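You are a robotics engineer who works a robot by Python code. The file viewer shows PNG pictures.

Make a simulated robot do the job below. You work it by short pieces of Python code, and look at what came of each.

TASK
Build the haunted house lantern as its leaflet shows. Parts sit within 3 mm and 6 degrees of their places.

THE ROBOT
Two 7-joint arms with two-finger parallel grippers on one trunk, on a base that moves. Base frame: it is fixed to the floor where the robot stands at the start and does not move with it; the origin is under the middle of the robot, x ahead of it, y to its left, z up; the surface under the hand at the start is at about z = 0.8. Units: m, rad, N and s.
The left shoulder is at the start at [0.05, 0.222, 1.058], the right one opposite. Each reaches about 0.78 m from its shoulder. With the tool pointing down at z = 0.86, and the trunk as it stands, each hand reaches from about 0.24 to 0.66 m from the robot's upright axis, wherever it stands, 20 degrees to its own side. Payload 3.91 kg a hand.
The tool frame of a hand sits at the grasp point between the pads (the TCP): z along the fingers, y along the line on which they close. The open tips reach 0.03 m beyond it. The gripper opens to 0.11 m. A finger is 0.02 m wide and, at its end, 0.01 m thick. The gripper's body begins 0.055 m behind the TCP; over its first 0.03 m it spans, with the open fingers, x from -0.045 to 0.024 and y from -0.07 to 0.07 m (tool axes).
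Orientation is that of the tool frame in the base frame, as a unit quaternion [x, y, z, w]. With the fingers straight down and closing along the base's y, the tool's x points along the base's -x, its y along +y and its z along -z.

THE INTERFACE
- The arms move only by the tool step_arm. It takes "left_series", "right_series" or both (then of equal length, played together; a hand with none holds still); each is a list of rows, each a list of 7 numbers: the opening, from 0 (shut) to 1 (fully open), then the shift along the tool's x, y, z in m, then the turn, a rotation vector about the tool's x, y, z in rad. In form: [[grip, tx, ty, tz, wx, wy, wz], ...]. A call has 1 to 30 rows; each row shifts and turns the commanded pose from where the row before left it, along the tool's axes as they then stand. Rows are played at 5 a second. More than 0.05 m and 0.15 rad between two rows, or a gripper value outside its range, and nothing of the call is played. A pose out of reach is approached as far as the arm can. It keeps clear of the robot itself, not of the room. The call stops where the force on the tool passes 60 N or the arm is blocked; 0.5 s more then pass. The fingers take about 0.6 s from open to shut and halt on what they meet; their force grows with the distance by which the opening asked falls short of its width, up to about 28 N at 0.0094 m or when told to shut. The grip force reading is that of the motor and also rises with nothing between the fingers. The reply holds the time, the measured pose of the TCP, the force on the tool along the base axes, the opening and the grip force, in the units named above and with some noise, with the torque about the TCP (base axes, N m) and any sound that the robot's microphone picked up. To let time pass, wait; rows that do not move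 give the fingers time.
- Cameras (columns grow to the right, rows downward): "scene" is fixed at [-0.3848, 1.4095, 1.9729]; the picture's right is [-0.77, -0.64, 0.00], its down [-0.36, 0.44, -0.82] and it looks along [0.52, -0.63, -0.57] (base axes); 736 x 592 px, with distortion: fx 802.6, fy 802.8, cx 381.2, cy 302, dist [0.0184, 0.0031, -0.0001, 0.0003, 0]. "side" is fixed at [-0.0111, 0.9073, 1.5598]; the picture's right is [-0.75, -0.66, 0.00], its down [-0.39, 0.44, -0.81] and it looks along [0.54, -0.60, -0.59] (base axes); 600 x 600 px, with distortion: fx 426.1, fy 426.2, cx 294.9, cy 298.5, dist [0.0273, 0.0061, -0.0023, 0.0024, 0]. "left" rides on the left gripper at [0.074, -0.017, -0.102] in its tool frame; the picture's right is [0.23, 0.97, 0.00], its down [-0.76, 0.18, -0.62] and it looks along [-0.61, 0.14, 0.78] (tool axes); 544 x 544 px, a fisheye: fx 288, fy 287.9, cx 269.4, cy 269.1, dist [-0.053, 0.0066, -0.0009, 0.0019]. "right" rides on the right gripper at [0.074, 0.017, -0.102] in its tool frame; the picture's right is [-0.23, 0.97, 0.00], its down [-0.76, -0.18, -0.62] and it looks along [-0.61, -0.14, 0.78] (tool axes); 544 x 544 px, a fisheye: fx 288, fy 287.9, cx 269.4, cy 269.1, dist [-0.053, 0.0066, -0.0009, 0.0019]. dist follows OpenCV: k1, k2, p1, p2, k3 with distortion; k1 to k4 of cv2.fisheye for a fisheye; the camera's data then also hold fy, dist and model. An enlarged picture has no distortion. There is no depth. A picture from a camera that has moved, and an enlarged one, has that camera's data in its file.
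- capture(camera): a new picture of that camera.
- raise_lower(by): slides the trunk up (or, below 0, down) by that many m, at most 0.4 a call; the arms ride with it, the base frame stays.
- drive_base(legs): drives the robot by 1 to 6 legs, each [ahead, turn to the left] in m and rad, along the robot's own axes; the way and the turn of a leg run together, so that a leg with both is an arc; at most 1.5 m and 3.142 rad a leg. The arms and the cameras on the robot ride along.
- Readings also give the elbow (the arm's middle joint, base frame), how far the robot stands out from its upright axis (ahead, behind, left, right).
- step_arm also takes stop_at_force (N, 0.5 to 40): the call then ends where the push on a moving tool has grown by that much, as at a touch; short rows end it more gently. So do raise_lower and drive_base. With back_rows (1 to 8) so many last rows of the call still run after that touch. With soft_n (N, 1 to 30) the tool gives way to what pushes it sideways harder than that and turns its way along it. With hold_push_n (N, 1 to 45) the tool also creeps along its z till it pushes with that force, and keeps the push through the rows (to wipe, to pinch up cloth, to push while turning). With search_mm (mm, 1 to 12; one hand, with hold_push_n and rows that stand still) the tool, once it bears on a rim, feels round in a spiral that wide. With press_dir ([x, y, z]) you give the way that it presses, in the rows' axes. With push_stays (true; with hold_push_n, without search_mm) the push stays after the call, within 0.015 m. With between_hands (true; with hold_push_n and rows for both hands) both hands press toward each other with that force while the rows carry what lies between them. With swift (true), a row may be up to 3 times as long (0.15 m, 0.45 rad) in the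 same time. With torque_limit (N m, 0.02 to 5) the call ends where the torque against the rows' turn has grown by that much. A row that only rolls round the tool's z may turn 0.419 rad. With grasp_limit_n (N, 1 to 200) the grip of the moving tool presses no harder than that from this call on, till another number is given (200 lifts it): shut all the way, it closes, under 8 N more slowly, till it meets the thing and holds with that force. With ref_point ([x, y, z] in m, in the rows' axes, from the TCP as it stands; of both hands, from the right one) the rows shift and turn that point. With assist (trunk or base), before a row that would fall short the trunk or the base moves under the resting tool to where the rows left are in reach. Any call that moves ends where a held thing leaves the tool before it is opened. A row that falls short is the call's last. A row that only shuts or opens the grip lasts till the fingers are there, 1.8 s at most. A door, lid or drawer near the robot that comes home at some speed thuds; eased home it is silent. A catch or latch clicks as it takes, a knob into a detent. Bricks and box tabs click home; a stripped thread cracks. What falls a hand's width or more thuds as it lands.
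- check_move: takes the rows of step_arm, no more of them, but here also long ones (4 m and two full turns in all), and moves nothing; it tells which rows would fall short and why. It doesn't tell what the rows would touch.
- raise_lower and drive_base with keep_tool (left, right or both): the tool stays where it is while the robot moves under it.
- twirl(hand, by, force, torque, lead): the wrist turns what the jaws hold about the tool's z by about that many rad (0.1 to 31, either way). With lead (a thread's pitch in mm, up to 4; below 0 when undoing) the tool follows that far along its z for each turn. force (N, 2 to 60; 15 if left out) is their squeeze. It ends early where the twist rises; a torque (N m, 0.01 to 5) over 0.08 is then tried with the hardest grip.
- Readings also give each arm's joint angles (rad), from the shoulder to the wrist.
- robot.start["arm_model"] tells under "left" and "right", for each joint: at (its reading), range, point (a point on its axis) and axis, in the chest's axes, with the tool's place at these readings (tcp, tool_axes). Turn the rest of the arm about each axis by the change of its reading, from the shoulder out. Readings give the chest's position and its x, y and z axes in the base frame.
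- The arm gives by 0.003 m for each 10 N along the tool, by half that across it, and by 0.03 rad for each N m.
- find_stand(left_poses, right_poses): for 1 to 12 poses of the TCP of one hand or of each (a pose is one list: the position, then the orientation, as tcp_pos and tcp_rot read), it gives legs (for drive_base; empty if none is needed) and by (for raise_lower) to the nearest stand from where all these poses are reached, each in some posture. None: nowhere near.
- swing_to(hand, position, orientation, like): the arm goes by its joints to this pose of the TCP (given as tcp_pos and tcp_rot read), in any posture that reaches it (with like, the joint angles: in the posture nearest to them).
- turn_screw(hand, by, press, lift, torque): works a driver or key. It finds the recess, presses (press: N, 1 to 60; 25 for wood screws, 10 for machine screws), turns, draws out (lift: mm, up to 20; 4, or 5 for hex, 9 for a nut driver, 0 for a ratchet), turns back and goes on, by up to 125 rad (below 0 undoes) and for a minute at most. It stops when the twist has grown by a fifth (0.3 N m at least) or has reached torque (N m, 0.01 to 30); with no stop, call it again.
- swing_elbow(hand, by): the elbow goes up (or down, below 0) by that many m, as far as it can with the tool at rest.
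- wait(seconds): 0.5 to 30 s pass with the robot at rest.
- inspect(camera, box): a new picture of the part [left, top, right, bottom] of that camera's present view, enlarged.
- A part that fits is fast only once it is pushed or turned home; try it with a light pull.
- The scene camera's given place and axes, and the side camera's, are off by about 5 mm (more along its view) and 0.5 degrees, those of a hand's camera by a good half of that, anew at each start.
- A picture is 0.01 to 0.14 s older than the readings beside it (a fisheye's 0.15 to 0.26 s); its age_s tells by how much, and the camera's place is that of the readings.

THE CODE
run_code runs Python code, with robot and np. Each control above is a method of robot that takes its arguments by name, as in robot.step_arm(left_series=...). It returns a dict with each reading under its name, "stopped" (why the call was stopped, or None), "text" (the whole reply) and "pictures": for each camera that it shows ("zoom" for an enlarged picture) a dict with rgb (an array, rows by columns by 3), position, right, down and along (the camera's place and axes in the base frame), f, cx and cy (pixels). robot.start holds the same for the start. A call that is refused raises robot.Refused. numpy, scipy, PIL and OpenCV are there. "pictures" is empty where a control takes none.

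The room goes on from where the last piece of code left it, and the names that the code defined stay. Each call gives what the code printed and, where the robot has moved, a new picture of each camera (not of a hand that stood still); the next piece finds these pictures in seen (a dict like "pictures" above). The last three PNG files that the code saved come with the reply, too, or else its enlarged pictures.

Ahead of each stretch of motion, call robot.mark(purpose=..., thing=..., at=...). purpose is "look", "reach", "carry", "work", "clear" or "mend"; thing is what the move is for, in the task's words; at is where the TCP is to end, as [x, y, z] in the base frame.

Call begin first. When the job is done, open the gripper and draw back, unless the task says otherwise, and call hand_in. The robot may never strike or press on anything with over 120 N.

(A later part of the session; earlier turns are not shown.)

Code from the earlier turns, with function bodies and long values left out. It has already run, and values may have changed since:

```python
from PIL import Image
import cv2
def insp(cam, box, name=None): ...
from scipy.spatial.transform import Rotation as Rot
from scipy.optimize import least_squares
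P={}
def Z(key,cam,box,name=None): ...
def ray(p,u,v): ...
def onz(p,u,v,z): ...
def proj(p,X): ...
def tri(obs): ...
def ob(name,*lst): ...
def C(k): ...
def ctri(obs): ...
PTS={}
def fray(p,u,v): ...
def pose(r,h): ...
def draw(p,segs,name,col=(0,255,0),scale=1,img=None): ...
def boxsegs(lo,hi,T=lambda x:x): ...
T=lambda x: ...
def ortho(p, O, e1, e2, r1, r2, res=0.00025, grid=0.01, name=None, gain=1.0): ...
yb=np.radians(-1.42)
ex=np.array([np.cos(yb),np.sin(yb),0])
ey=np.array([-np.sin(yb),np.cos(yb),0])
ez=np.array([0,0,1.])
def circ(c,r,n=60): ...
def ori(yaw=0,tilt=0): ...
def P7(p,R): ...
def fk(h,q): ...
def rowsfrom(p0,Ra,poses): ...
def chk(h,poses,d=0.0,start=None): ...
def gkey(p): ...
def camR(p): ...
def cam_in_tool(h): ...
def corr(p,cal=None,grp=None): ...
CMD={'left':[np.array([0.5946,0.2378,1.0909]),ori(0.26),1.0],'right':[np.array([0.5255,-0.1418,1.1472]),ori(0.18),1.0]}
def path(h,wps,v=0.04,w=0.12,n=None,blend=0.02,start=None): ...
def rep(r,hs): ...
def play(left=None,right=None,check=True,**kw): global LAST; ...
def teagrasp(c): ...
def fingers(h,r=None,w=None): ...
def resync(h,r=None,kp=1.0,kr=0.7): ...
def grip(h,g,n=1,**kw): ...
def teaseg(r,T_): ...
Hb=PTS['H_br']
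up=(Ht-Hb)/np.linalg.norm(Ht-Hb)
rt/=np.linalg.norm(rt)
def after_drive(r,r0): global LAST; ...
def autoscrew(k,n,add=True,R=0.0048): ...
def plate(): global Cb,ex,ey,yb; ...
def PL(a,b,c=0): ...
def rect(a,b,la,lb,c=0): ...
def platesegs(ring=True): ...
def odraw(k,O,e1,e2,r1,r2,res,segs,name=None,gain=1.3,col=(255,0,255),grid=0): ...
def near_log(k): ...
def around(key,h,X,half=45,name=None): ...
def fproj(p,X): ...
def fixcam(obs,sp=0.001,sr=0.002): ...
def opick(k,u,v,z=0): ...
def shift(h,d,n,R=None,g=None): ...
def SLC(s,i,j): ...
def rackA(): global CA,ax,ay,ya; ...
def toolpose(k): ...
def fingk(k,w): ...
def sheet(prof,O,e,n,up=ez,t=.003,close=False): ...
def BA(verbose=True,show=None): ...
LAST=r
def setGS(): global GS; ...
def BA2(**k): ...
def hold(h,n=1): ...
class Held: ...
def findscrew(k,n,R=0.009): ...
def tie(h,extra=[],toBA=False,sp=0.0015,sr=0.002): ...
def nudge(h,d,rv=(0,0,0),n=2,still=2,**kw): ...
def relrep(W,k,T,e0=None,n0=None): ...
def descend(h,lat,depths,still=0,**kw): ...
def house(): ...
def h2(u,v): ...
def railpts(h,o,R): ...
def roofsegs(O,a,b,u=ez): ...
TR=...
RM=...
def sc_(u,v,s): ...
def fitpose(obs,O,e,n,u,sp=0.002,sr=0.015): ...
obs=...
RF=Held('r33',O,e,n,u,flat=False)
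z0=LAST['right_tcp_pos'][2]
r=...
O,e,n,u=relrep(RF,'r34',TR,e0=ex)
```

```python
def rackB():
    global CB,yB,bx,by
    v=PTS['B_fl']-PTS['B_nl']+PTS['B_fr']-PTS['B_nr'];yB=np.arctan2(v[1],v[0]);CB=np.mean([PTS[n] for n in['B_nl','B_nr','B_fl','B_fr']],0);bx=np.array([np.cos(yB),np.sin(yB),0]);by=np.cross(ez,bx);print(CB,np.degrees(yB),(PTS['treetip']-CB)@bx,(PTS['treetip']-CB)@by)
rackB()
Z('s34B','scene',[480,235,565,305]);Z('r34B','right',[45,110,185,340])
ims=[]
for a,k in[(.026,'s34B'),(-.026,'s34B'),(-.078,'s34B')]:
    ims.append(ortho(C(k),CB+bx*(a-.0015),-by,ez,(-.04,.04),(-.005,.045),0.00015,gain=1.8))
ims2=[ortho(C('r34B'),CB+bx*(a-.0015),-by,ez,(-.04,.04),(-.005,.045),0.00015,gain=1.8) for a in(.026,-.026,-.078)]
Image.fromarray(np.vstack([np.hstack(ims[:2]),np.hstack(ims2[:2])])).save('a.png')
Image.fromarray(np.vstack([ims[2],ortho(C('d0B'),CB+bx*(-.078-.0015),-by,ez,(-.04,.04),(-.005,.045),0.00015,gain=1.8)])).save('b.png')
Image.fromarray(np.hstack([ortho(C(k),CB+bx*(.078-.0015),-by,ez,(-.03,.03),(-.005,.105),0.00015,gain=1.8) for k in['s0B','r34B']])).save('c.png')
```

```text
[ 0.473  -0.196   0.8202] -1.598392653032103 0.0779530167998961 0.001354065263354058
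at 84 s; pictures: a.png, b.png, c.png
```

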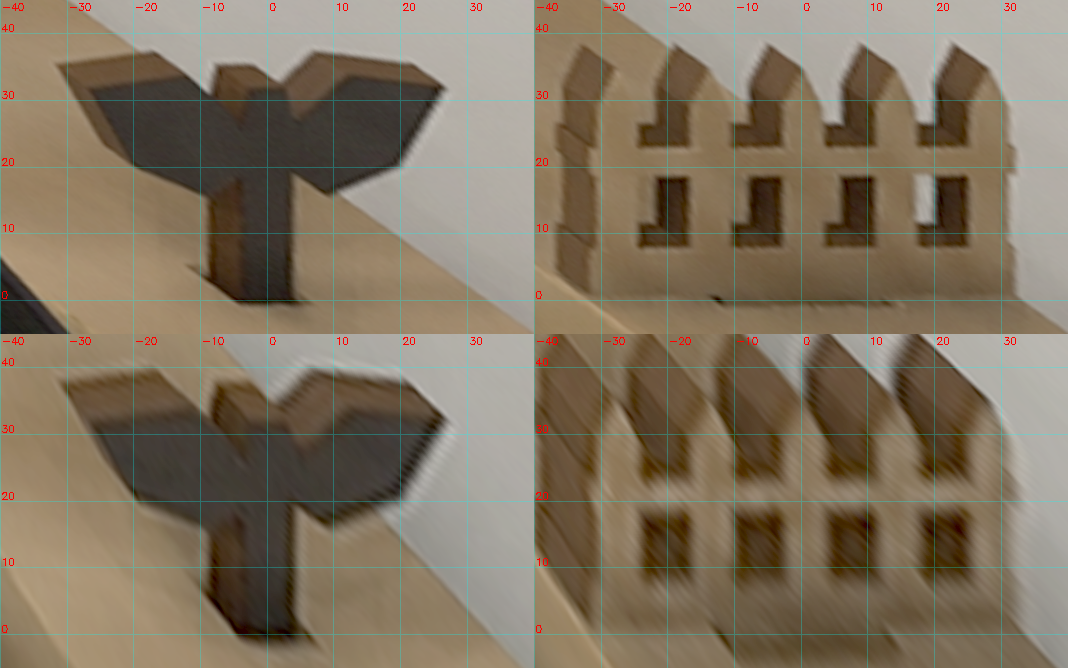

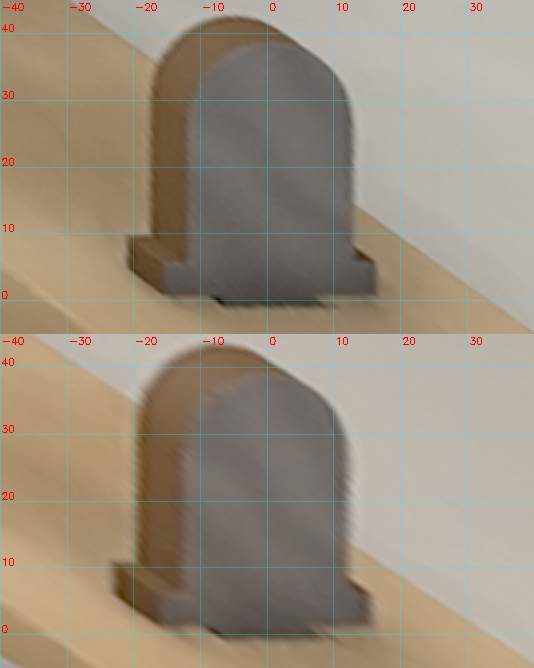

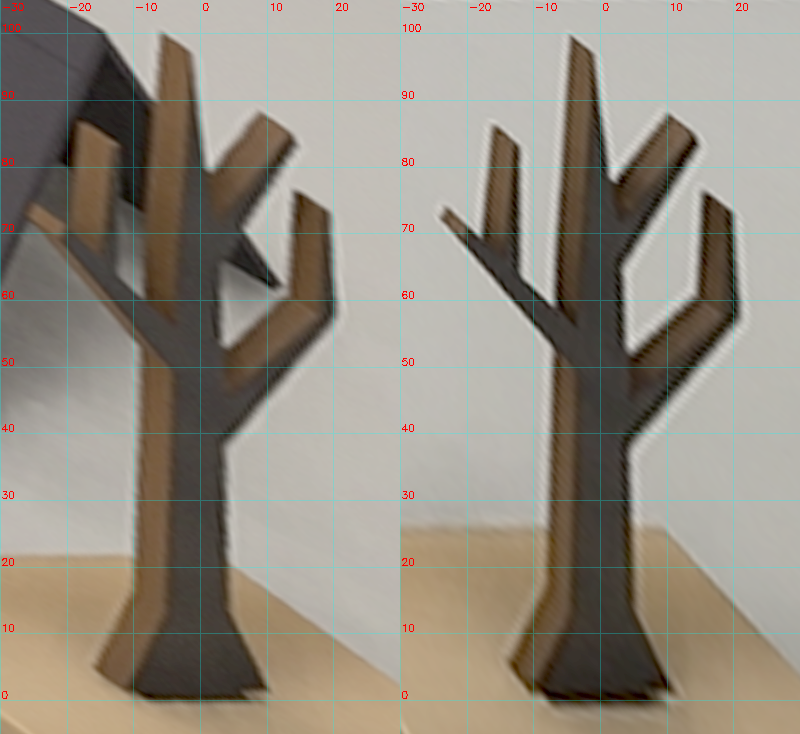

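```python
def sym(h): return np.array(h+[(-a,b) for a,b in h[::-1]])/1000
BAT=sym([(0,-7.3),(3.8,-7.3),(3.8,19),(9,16),(20,20),(26.5,32),(11.5,33.5),(3,27),(2.8,32),(0,32)])
FEN=sym([(0,-7.3),(12,-7.3),(12,.7),(32,.7),(32,8),(31,8),(31,29),(28,35),(25,29),(25,23),(17,23),(17,29),(14,35),(11,29),(11,23),(3,23),(3,29),(0,35)])
TOM=sym([(0,-7.3),(7,-7.3),(7,.7),(16,.7),(16,5.5),(12.5,5.5),(12.5,27),(11,32.5),(7,36.7),(0,38.7)])
TRE=np.array([(-7,-7.3),(7,-7.3),(7,.7),(10,.7),(4,13),(3.4,38.5),(20.5,58),(19.5,73),(18,59),(4,47),(3,65),(14.3,83.5),(2,73),(-1.3,97),(-4,56.5),(-13,64),(-12.5,83),(-15,67),(-21,70),(-4,50),(-5,13),(-10,.7),(-7,.7),(-7,-7.3)])*[-.001,.001]
tp,tR=toolpose('r34');print(tp,CMD['right'][0],(tR*CMD['right'][1].inv()).as_rotvec());CMD['right'][0]=tp.copy()
CMD['right'][1]=Rot.from_rotvec(0.6*(tR*CMD['right'][1].inv()).as_rotvec())*CMD['right'][1]
robot.mark(purpose='clear',thing='roof',at=list(tp+[0,0,.04]))
r=grip('right',0.3)
OBt=CB+bx*.026;g=OBt+[0,0,.053];R=ori(-90+np.degrees(yB))
robot.mark(purpose='reach',thing='bat',at=list(g))
p0=CMD['right'][0]
Rp=path('right',[(p0+[0,0,.042],),(p0+[.008,-.06,.045],ori(-25)),(g+[0,0,.085],R,.24),(g,R,.24)],v=0.03,w=0.135,blend=0.01);print(len(Rp))
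r=play(right=Rp+Rp[-1:]*2)
o=tie('right',toBA=True);Z('r35','right',[170,90,380,300])
draw(C('r35'),fingk('r35',r['right_gripper_width'])+sheet(BAT,OBt,by,bx)+sheet(TRE,CB+bx*.078,by,bx)+sheet(FEN,CB-bx*.026,by,bx),'a.png',scale=1.8)
tp,tR=toolpose('r35');print(tp,[(tp-OBt)@a*1000 for a in(bx,by,ez)],(tR*R.inv()).as_rotvec())
```

```text
[ 0.4724 -0.0192  0.9641] [ 0.4727 -0.0185  0.9642] [ 0.0064 -0.0005  0.0039]
right t 84.9 pos [ 0.4714 -0.0213  0.9627] err mm [-1.  -2.1 -1.4] rot mrad [0.1 0.3 0.6] F [0.4, 0.3, 0.5] T [0.03, 0.02, -0.02] w 0.0323 gf 0.1 q [1.983, 0.309, -1.758, 1.655, -1.185, 1.482, -1.827] chest z 1.057
["right joints allow a turn about the tool's z of: [5.411, -1.222]"]
18
right t 89.0 pos [ 0.4969 -0.1975  0.8709] err mm [-2.  -0.8 -2.3] rot mrad [ 0.   2.8 -3.2] F [-0.3, -0.4, 0.1] T [0.0, -0.01, 0.01] w 0.0269 gf 0.1 q [1.984, 0.754, -2.101, 1.824, -1.33, 1.276, -0.583] chest z 1.0575
["right joints allow a turn about the tool's z of: [3.665, -2.443]"]
sc_nr ok; sc_fr ok; fix [-1.  -0.3  0.5  0.1  0.   1.3] res mm [0.08 0.07]
[ 0.4967 -0.1989  0.8712] [np.float64(-2.1704963057522897), np.float64(-2.2700293650890866), np.float64(51.06964522298241)] [ 0.002  -0.0003 -0.0019]
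at 89 s; pictures: scene, right, side, a.png
```

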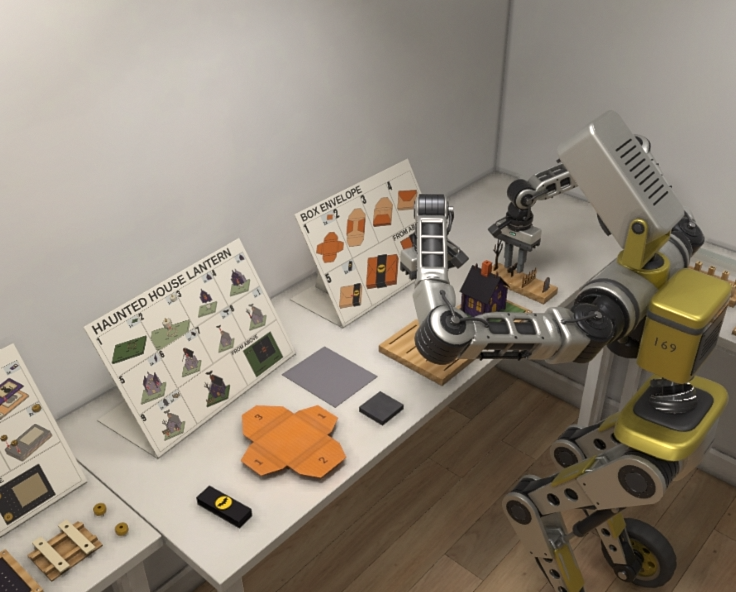

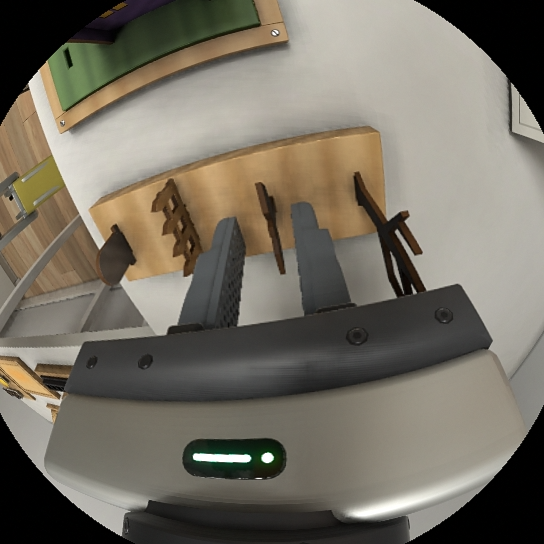

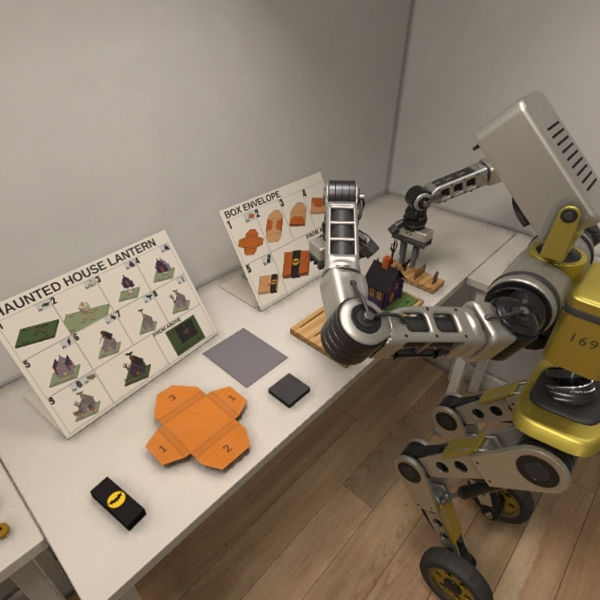

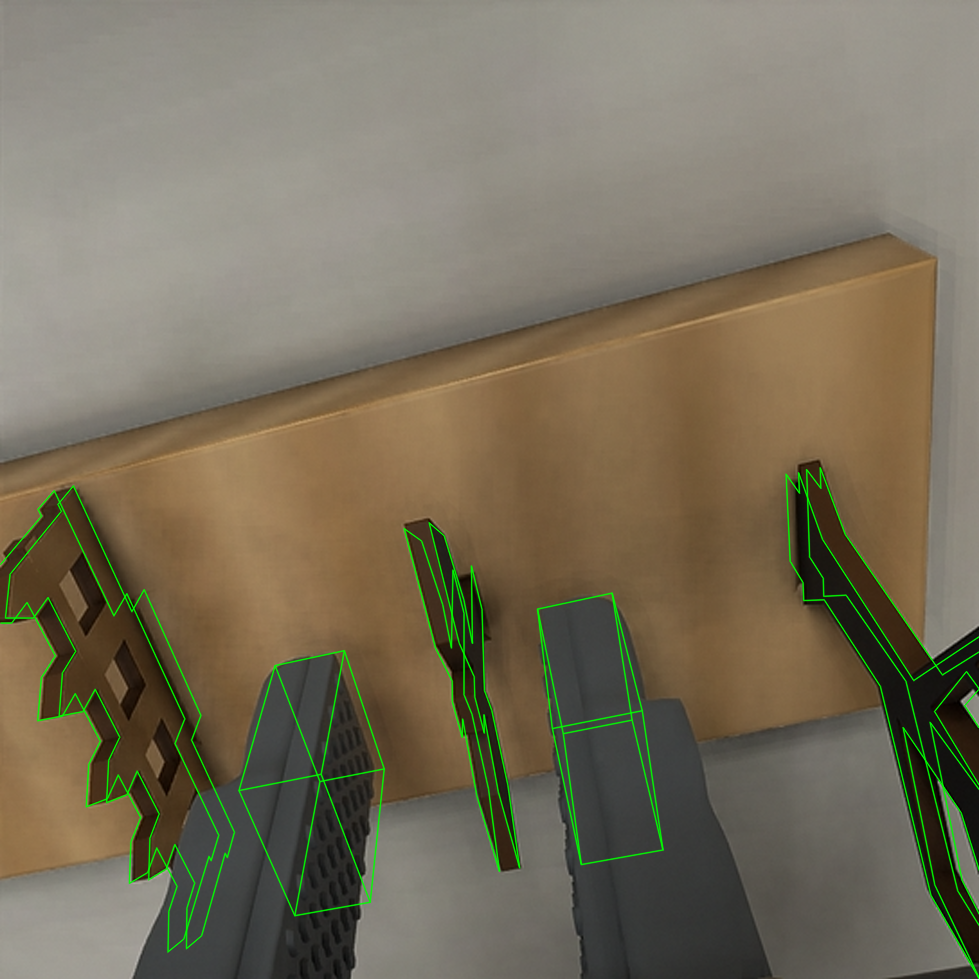

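```python
CMD['right'][0]=tp.copy();pr0=np.array(LAST['right_tcp_pos'])
p0,R_,g_=CMD['right'];b=p0+bx*.0021+by*.002
r=play(right=[(p0+(b-p0)*.7,R_,.19),(b,R_,.14),(b,R_,.12)],check=False);print('moved',(np.array(r['right_tcp_pos'])-pr0)*1000)
r=grip('right',0.0)
o=tie('right');Z('r36','right',[200,140,330,290])
draw(C('r36'),sheet(BAT,OBt,by,bx),'c.png',scale=1.5)
tp,tR=toolpose('r36');print(tp,[(tp-OBt)@a*1000 for a in(bx,by,ez)],(tR*R.inv()).as_rotvec())
BT=Held('r36',OBt,by,bx);print(BT.O,BT.e,BT.up)
Z('s36','scene',[455,255,515,315]);draw(C('s36'),roofsegs(TR-ez*.0006,ex,ey),'b.png',scale=1.3);
```

```text
right t 90.4 pos [ 0.4992 -0.1957  0.8727] err mm [0.3 1.3 1.5] rot mrad [ 0.   2.8 -0.4] F [-0.5, 0.4, 0.7] T [0.03, 0.03, -0.03] w 0.0129 gf 0.1 q [1.983, 0.744, -2.098, 1.812, -1.325, 1.278, -0.586] chest z 1.0575
["right joints allow a turn about the tool's z of: [3.665, -2.443]"]
moved [2.3 1.8 1.8]
right t 91.0 pos [ 0.4992 -0.1957  0.8727] err mm [0.3 1.3 1.5] rot mrad [ 0.   2.8 -0.4] F [-0.1, 0.2, 0.7] T [0.0, -0.01, -0.04] w 0.0025 gf 27.9 q [1.983, 0.744, -2.098, 1.812, -1.325, 1.278, -0.586] chest z 1.0575
["right joints allow a turn about the tool's z of: [3.665, -2.443]"]
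sc_nr ok; sc_fr ok; fix [-0.6 -0.  -0.3 -0.1 -0.3  1.7] res mm [0.11 0.11]
[ 0.4998 -0.1967  0.8722] [np.float64(0.8955251643554041), np.float64(0.008182049332109299), np.float64(52.06980366989911)] [ 0.0005  0.0008 -0.0016]
[-0.      0.      0.0521] [1.     0.     0.0005] [ 0.0005  0.     -1.    ]
at 91 s; pictures: scene, right, side, c.png, b.png
```

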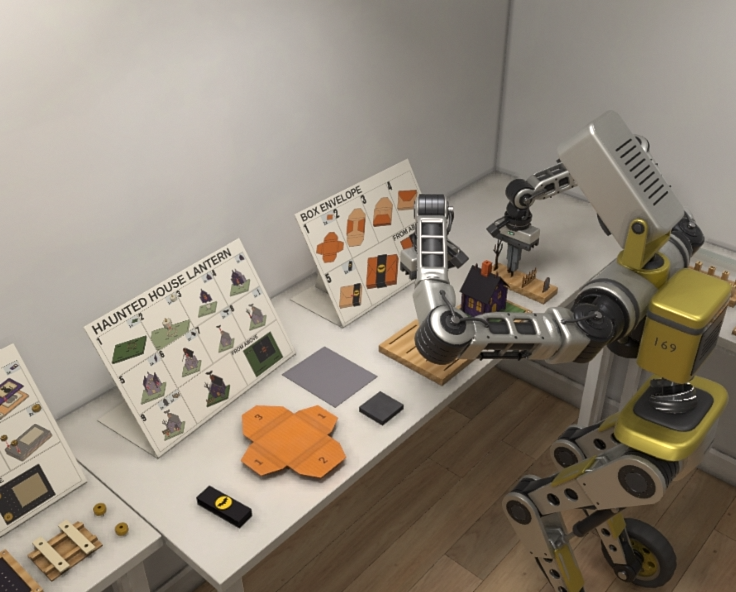

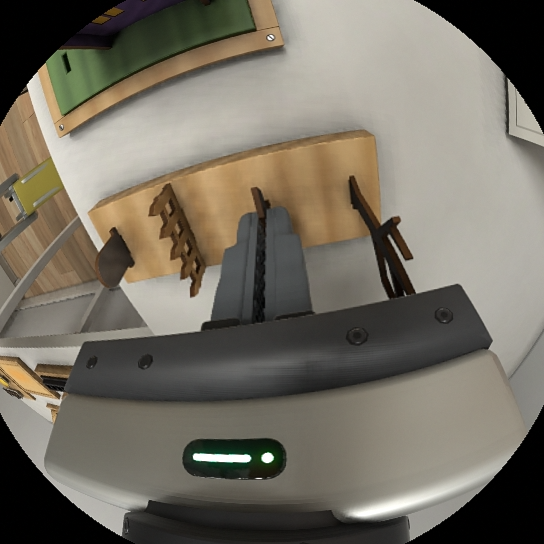

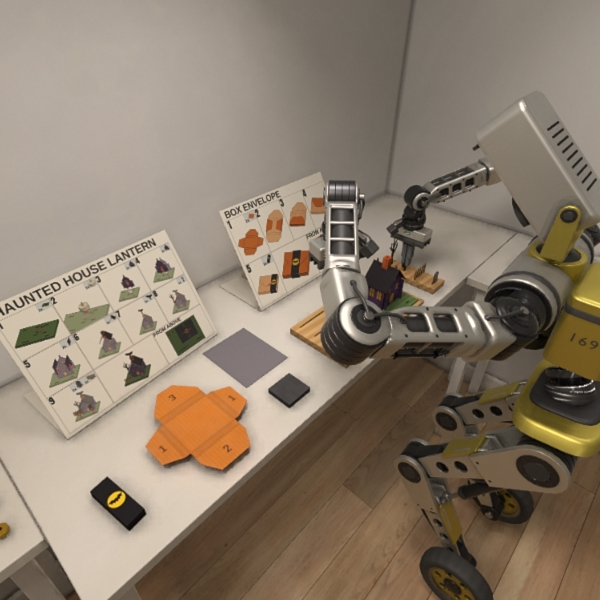

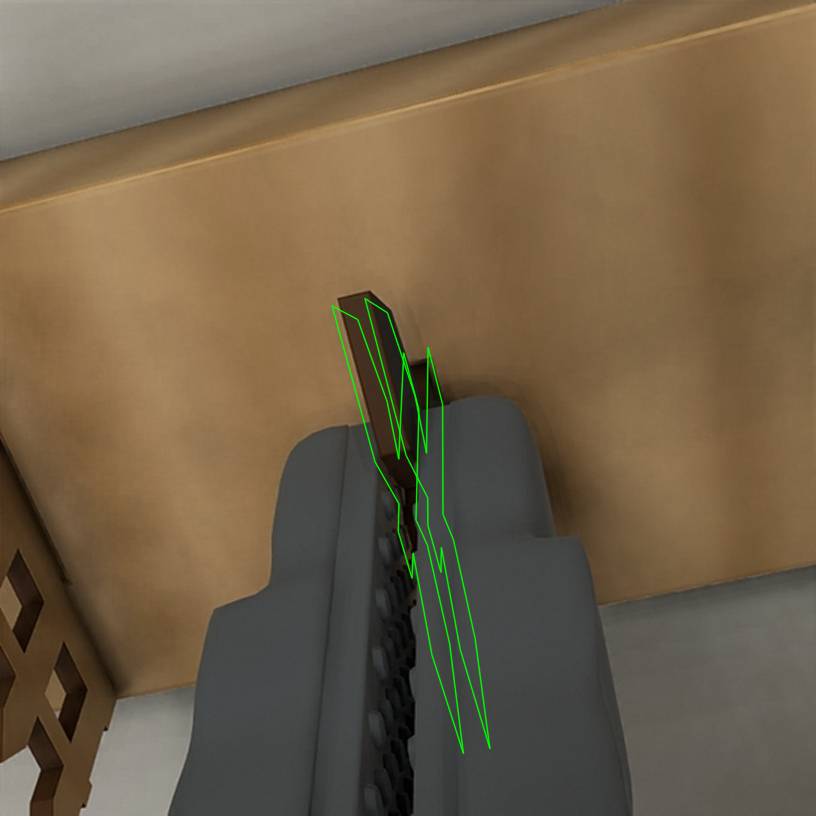

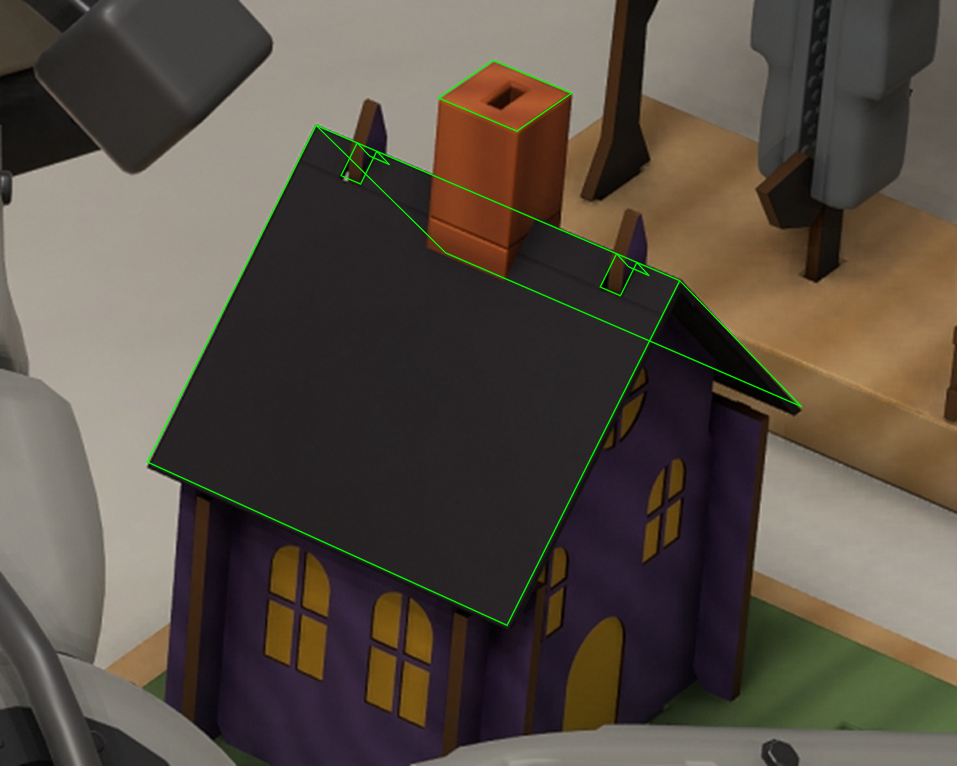

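```python
CMD['right'][0]=tp.copy()
TC_=TR-ez*.0006;tgt,_=BT.tool_for(TC_,ey);R=Rot.from_euler('z',yb-yB+0.001)*CMD['right'][1]
robot.mark(purpose='carry',thing='bat',at=list(tgt))
p0=CMD['right'][0]
Rp=path('right',[(p0+[0,0,.05],),(np.r_[.485,-.125,1.03],R),(tgt+[0,-.025,.05],R),(tgt+[0,0,.042],R),(tgt+[0,0,.019],R)],v=0.032,blend=0.008);print(len(Rp))
r=play(right=Rp+Rp[-1:]*2)
o=tie('right',toBA=True);Z('r37','right',[200,130,330,280])
O,e,n,u=relrep(BT,'r37',TC_)
def chimsegs(O): 
    f=lambda a,b:O+ex*a+ey*b
    return [np.array([f(i*A,j*B) for i,j in[(-1,-1),(1,-1),(1,1),(-1,1),(-1,-1)]]) for A,B in[(.009,.009),(.0025,.005)]]
draw(C('r37'),sheet(BAT,O,e,n,u)+chimsegs(TC_),'a.png',scale=1.5)
Z('s37','scene',[462,232,512,282]);draw(C('s37'),sheet(BAT,O,e,n,u)[1:]+chimsegs(TC_),'b.png',scale=1.3)
o=tie('left');Z('l37','left',[0,215,70,300]);draw(C('l37'),sheet(BAT,O,e,n,u)[1:]+chimsegs(TC_),'c.png',scale=1.5);
```

```text
12
right t 93.9 pos [ 0.4725 -0.0176  1.029 ] err mm [-0.3  2.3  0.6] rot mrad [ 0.   2.8 -3.2] F [0.0, 0.7, -0.7] T [0.01, 0.03, 0.0] w 0.0025 gf 27.5 q [2.208, 0.258, -1.859, 1.543, -0.953, 1.504, -0.365] chest z 1.0573
["right joints allow a turn about the tool's z of: [3.84, -2.793]"]
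sc_nr ok; sc_nl ok; sc_fr ok; sc_fl ok; fix [ 0.1 -0.6 -0.2 -0.2 -0.   2.5] res mm [0.02 0.06 0.08 0.07]
rel mm [ 0.01  0.02 20.49] yaw mrad -3.6 lean x,y -1.0 -0.7
sc_nr ok; sc_nl ok; sc_fr no; sc_fl ok; fix [-0.4 -0.1 -0.5  0.3  0.5  0.4] res mm [0.01 0.05 0.04]
at 94 s; pictures: scene, right, side, a.png, b.png, c.png
```

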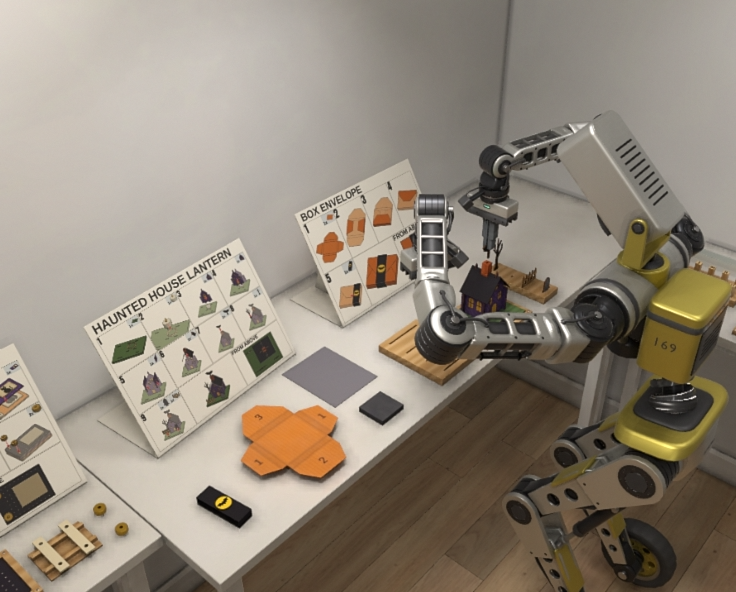

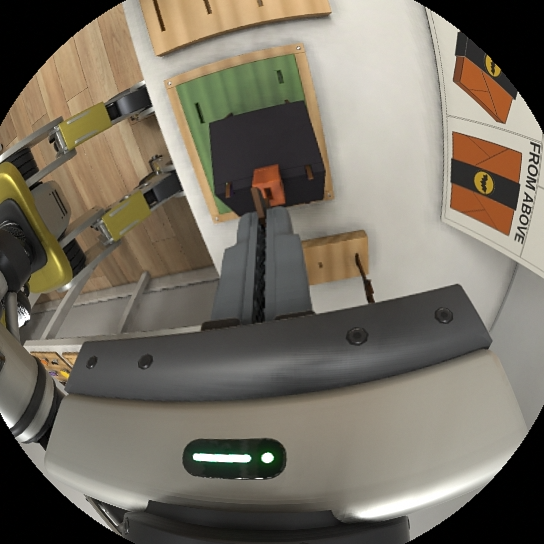

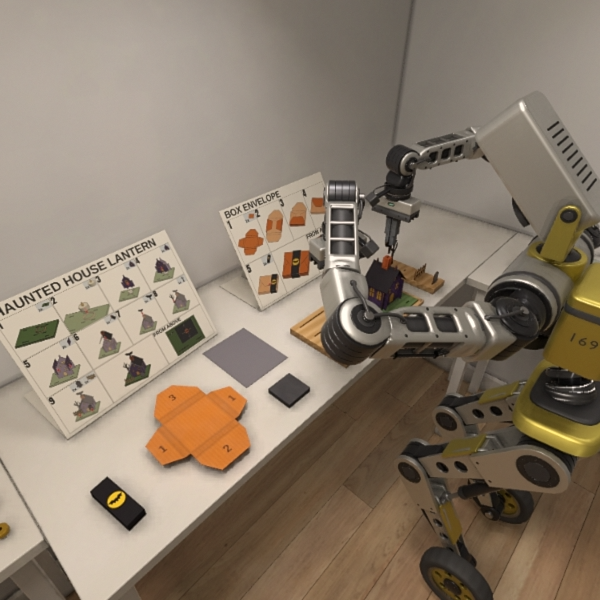

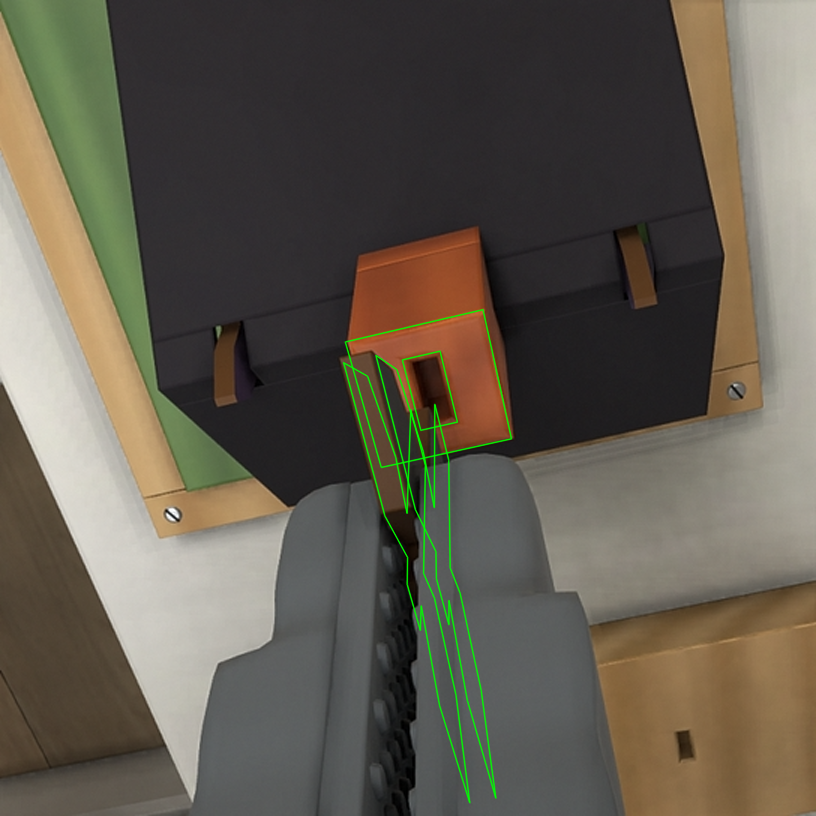

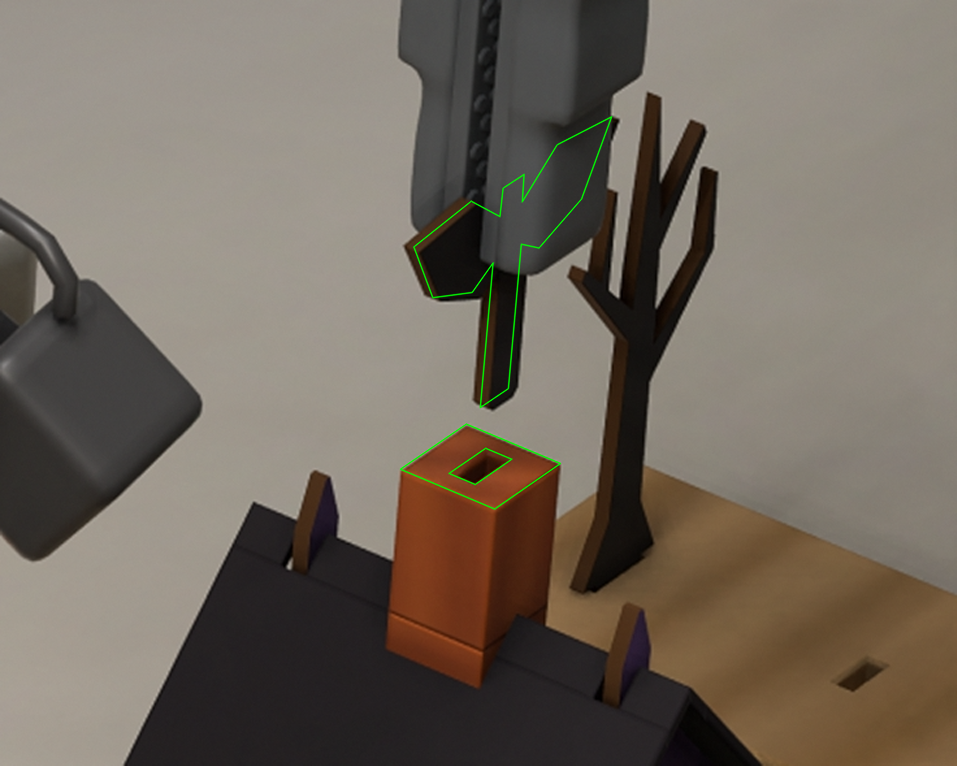

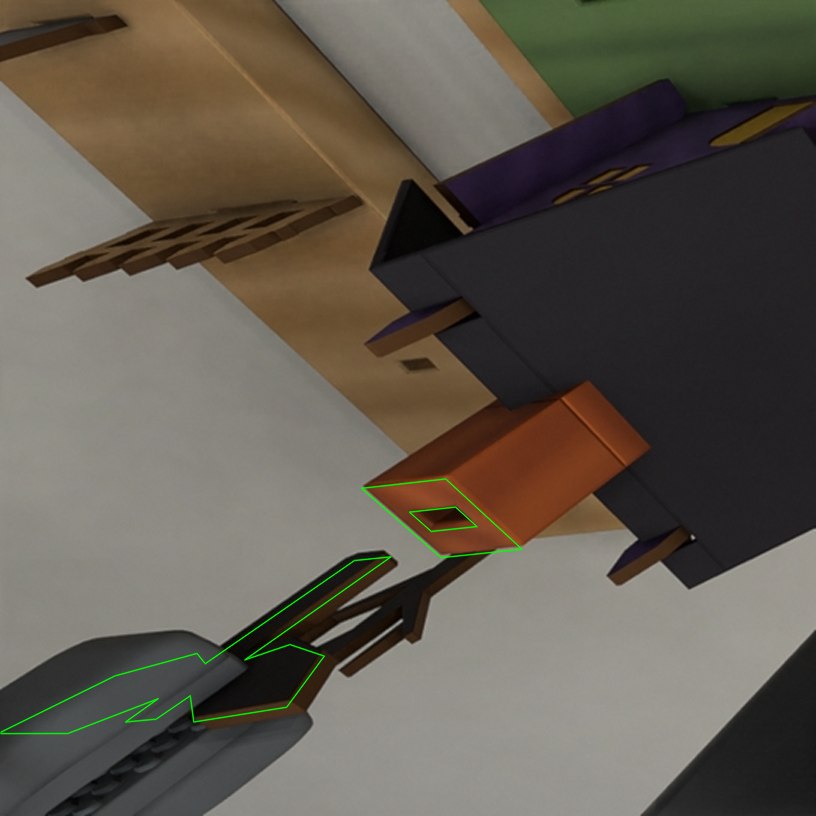

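```python
def crop(k,X,half,S=500,g=.55,segs=[]):
    p=C(k);uv=proj(p,X)[0];s=S/(2*half);M=np.array([[s,0,-(uv[0]-half)*s],[0,s,-(uv[1]-half)*s]])
    im=cv2.warpAffine(p['rgb'],M,(S,S),flags=cv2.INTER_CUBIC);im=(255*(im/255.)**g).astype(np.uint8)
    q=dict(P[k]);q.update(rgb=im,f=p['f']*s,cx=(p['cx']-(uv[0]-half))*s,cy=(p['cy']-(uv[1]-half))*s);P[k+'c']=q
    return draw(C(k+'c'),segs,None) if segs else im
Xs=O-u*.008;Xm=(Xs+TC_)/2
Z('d37','side',[368,230,408,270])
ims=[crop('s37',Xm,70),crop('l37',Xm,65),crop('r37',Xm,55),crop('d37',Xm,70)]
Image.fromarray(np.vstack([np.hstack(ims[:2]),np.hstack(ims[2:])])).save('a.png')
```

```text
at 94 s; pictures: a.png
```

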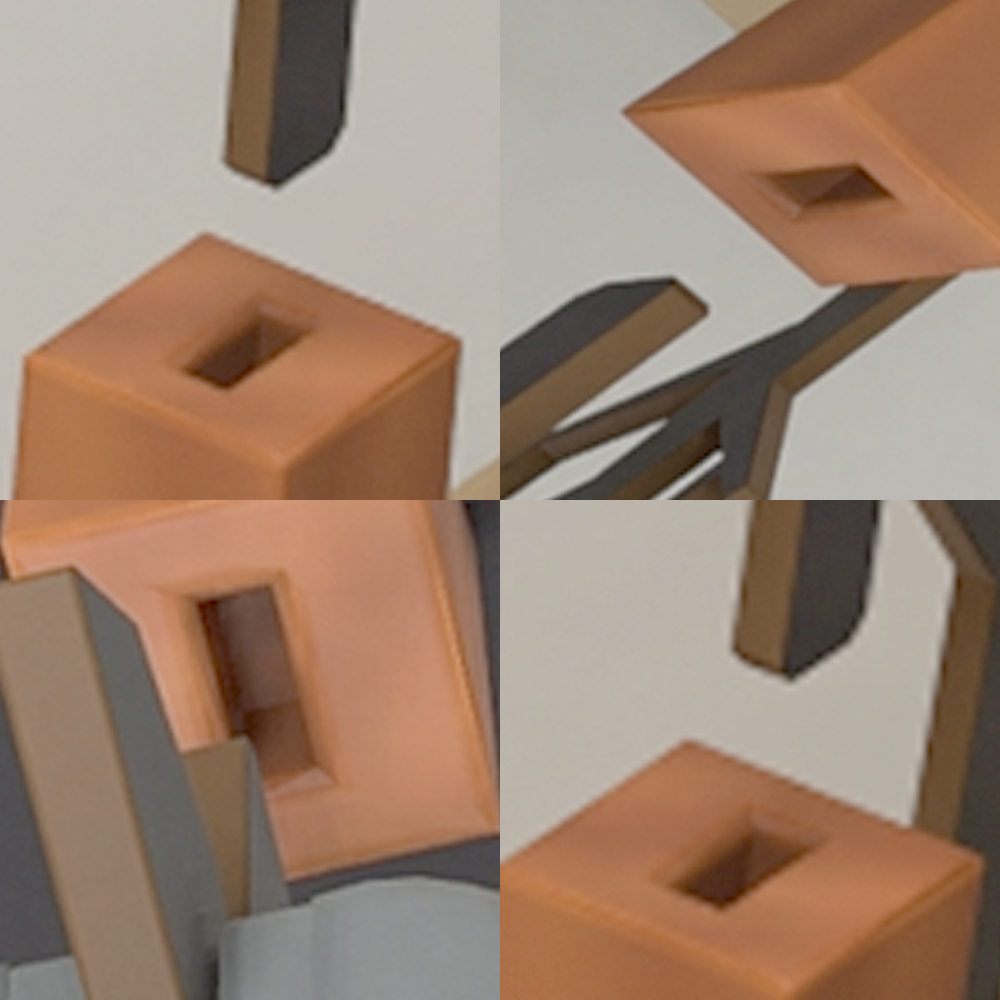

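```python
def show(n,obs):
    X,e_=ctri(obs);print(n,np.round([(X-TC_)@a*1000 for a in(ex,ey,ez)],2),np.round(e_,2));return X
show('stem back-left',[('s37c',223,162),('l37c',209,309),('r37c',247,238),('d37c',233,150)])
show('stem back-left sl',[('s37c',223,162),('l37c',209,309),('d37c',233,150)])
show('stem front-left',[('s37c',266,180),('l37c',177,282),('d37c',282,171)])
show('ch near-right',[('s37c',462,343),('l37c',122,112),('d37c',484,359)])
show('ch far-right',[('s37c',204,232),('l37c',317,287),('d37c',187,239),('r37c',502,335)])
show('ch near-left',[('s37c',286,466),('l37c',338,84),('d37c',303,482),('r37c',0,42)])
```

```text
stem back-left [ 0.42  3.16 13.12] [0.27 0.23 0.48 0.38]
stem back-left sl [ 0.87  2.01 12.5 ] [0.23 0.27 0.2 ]
stem front-left [-1.41  0.88 11.76] [0.21 0.18 0.21]
ch near-right [-8.99 -9.19 -0.6 ] [0.07 0.04 0.11]
ch far-right [ 9.05 -9.54 -0.7 ] [0.21 0.34 0.05 0.14]
ch near-left [-9.06  8.36 -0.68] [0.1  0.41 0.65 0.27]
at 94 s; pictures: none, as the robot has not moved
```

```python
z0=LAST['right_tcp_pos'][2]
r=descend('right',ex*.001+ey*.0,[.002,.005,.008,.010,.012,.014,.016,.018,.020,.022,.024,.026,.028],stop_at_force=4)
print('sank',z0-r['right_tcp_pos'][2])
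o=tie('right');Z('r38','right',[200,130,330,280],'a.png')
O,e,n,u=relrep(BT,'r38',TC_)
Z('s38','scene',[462,232,512,282],'b.png');
```

```text
right t 96.8 pos [ 0.4739 -0.0185  1.0086] err mm [0.1 1.4 8.2] rot mrad [ 0.   2.8 -3.2] F [0.0, -0.1, 0.4] T [0.01, 0.03, -0.02] w 0.0025 gf 27.6 q [2.173, 0.258, -1.876, 1.571, -0.986, 1.463, -0.351] chest z 1.0573
STOPPED stopped in row 12 (right hand): the force on the tool changed by as much as was asked; the commanded pose now lies on the row's line, as far along as the tool got
["right joints allow a turn about the tool's z of: [3.84, -2.793]", "stopped in row 12 (right hand): the force on the tool changed by as much as was asked; the commanded pose now lies on the row's line, as far along as the tool got"]
sank 0.020399999999999974
sc_nr ok; sc_nl ok; sc_fr ok; sc_fl ok; fix [-0.6 -1.4  0.4 -0.3  0.3  2.5] res mm [0.04 0.07 0.07 0.06]
rel mm [ 1.85 -0.19 -0.68] yaw mrad -4.0 lean x,y -0.7 0.1
at 97 s; pictures: scene, right, side, a.png, b.png
```

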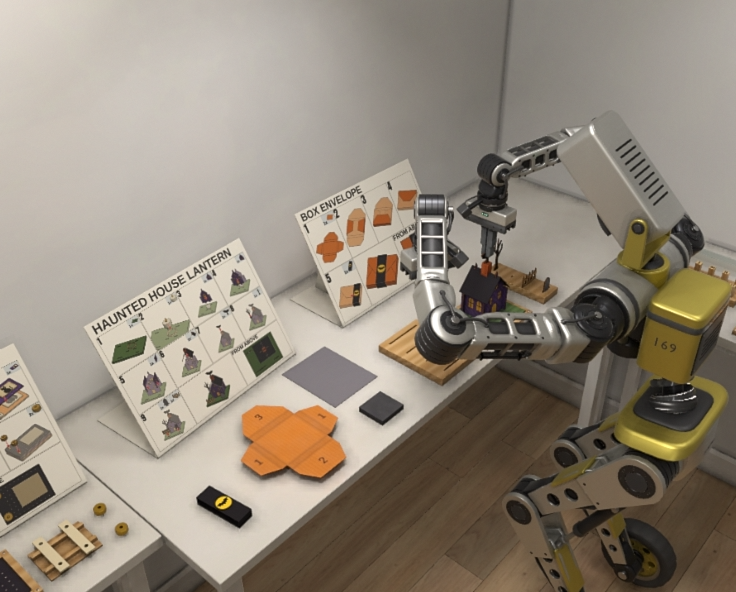

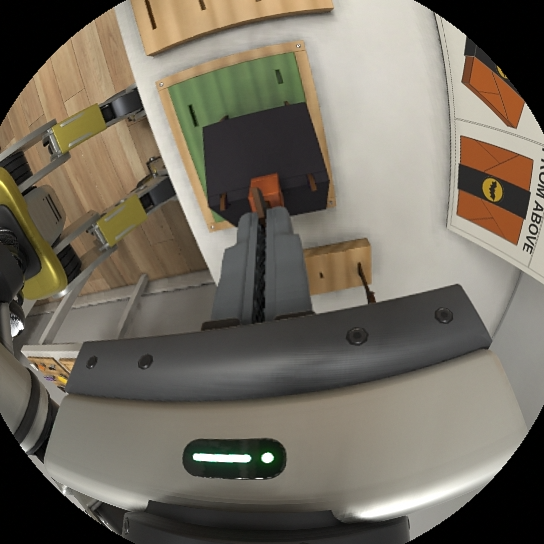

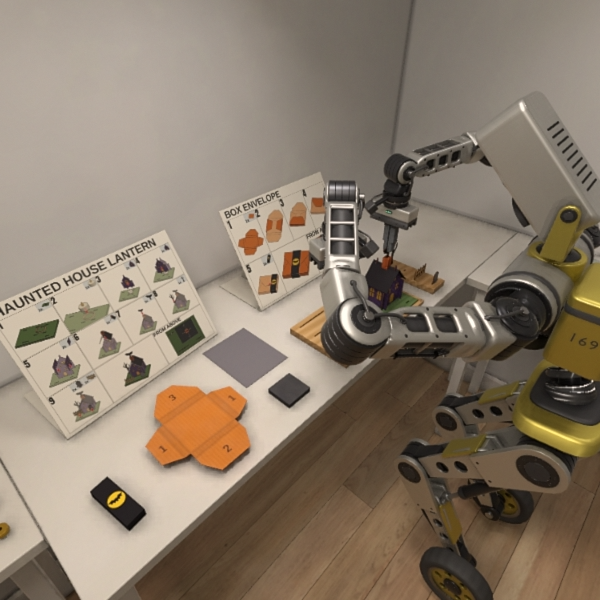

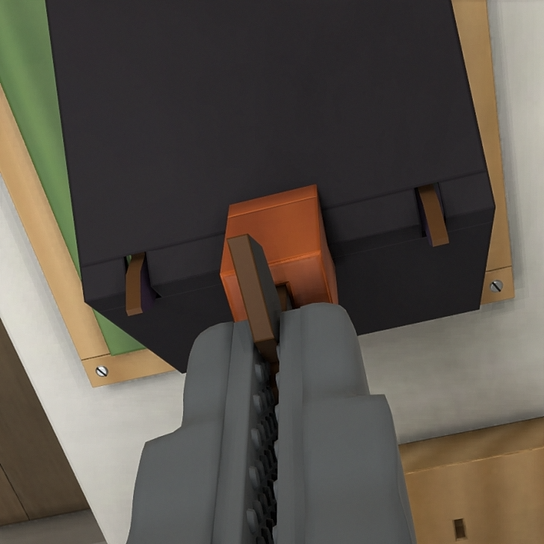

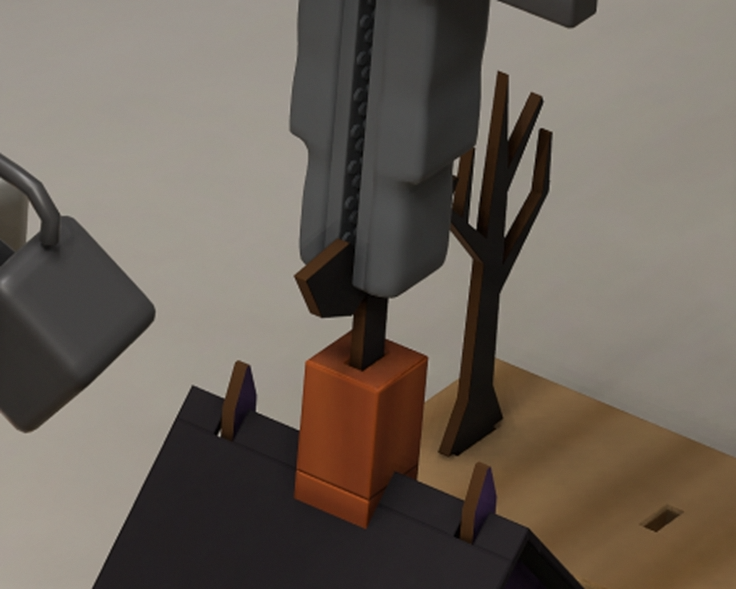

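```python
robot.mark(purpose='work',thing='bat',at=list(CMD['right'][0]-[0,0,.001]))
z0=LAST['right_tcp_pos'][2]
r=descend('right',-ex*.0004,[.0015,.003,.004],still=1,stop_at_force=9)
print('sank',z0-r['right_tcp_pos'][2])
o=tie('right');Z('r39','right',[200,130,330,280])
O,e,n,u=relrep(BT,'r39',TC_)
Z('s39','scene',[462,232,512,282],'b.png')
Z('s39L','scene',[195,362,245,417]);ortho(C('s39L'),Hb,rt,up,(-.285,-.185),(0,.10),0.0001,grid=0,name='a.png',gain=1.5);
```

```text
right t 97.8 pos [ 0.4734 -0.0183  1.0083] err mm [-0.   1.6  3.7] rot mrad [-0.  -2.8 -6. ] F [0.0, -0.9, 8.2] T [-0.09, -0.02, -0.02] w 0.0025 gf 27.7 q [2.173, 0.26, -1.876, 1.574, -0.988, 1.461, -0.346] chest z 1.0574
["right joints allow a turn about the tool's z of: [3.84, -2.793]"]
sank 0.00029999999999996696
sc_nr ok; sc_nl ok; sc_fr ok; sc_fl ok; fix [-0.9 -0.9 -0.3 -0.2  0.3  2.1] res mm [0.04 0.04 0.06 0.07]
rel mm [ 1.32 -0.08 -0.87] yaw mrad -4.7 lean x,y -3.7 -1.0
at 98 s; pictures: scene, side, b.png, a.png
```

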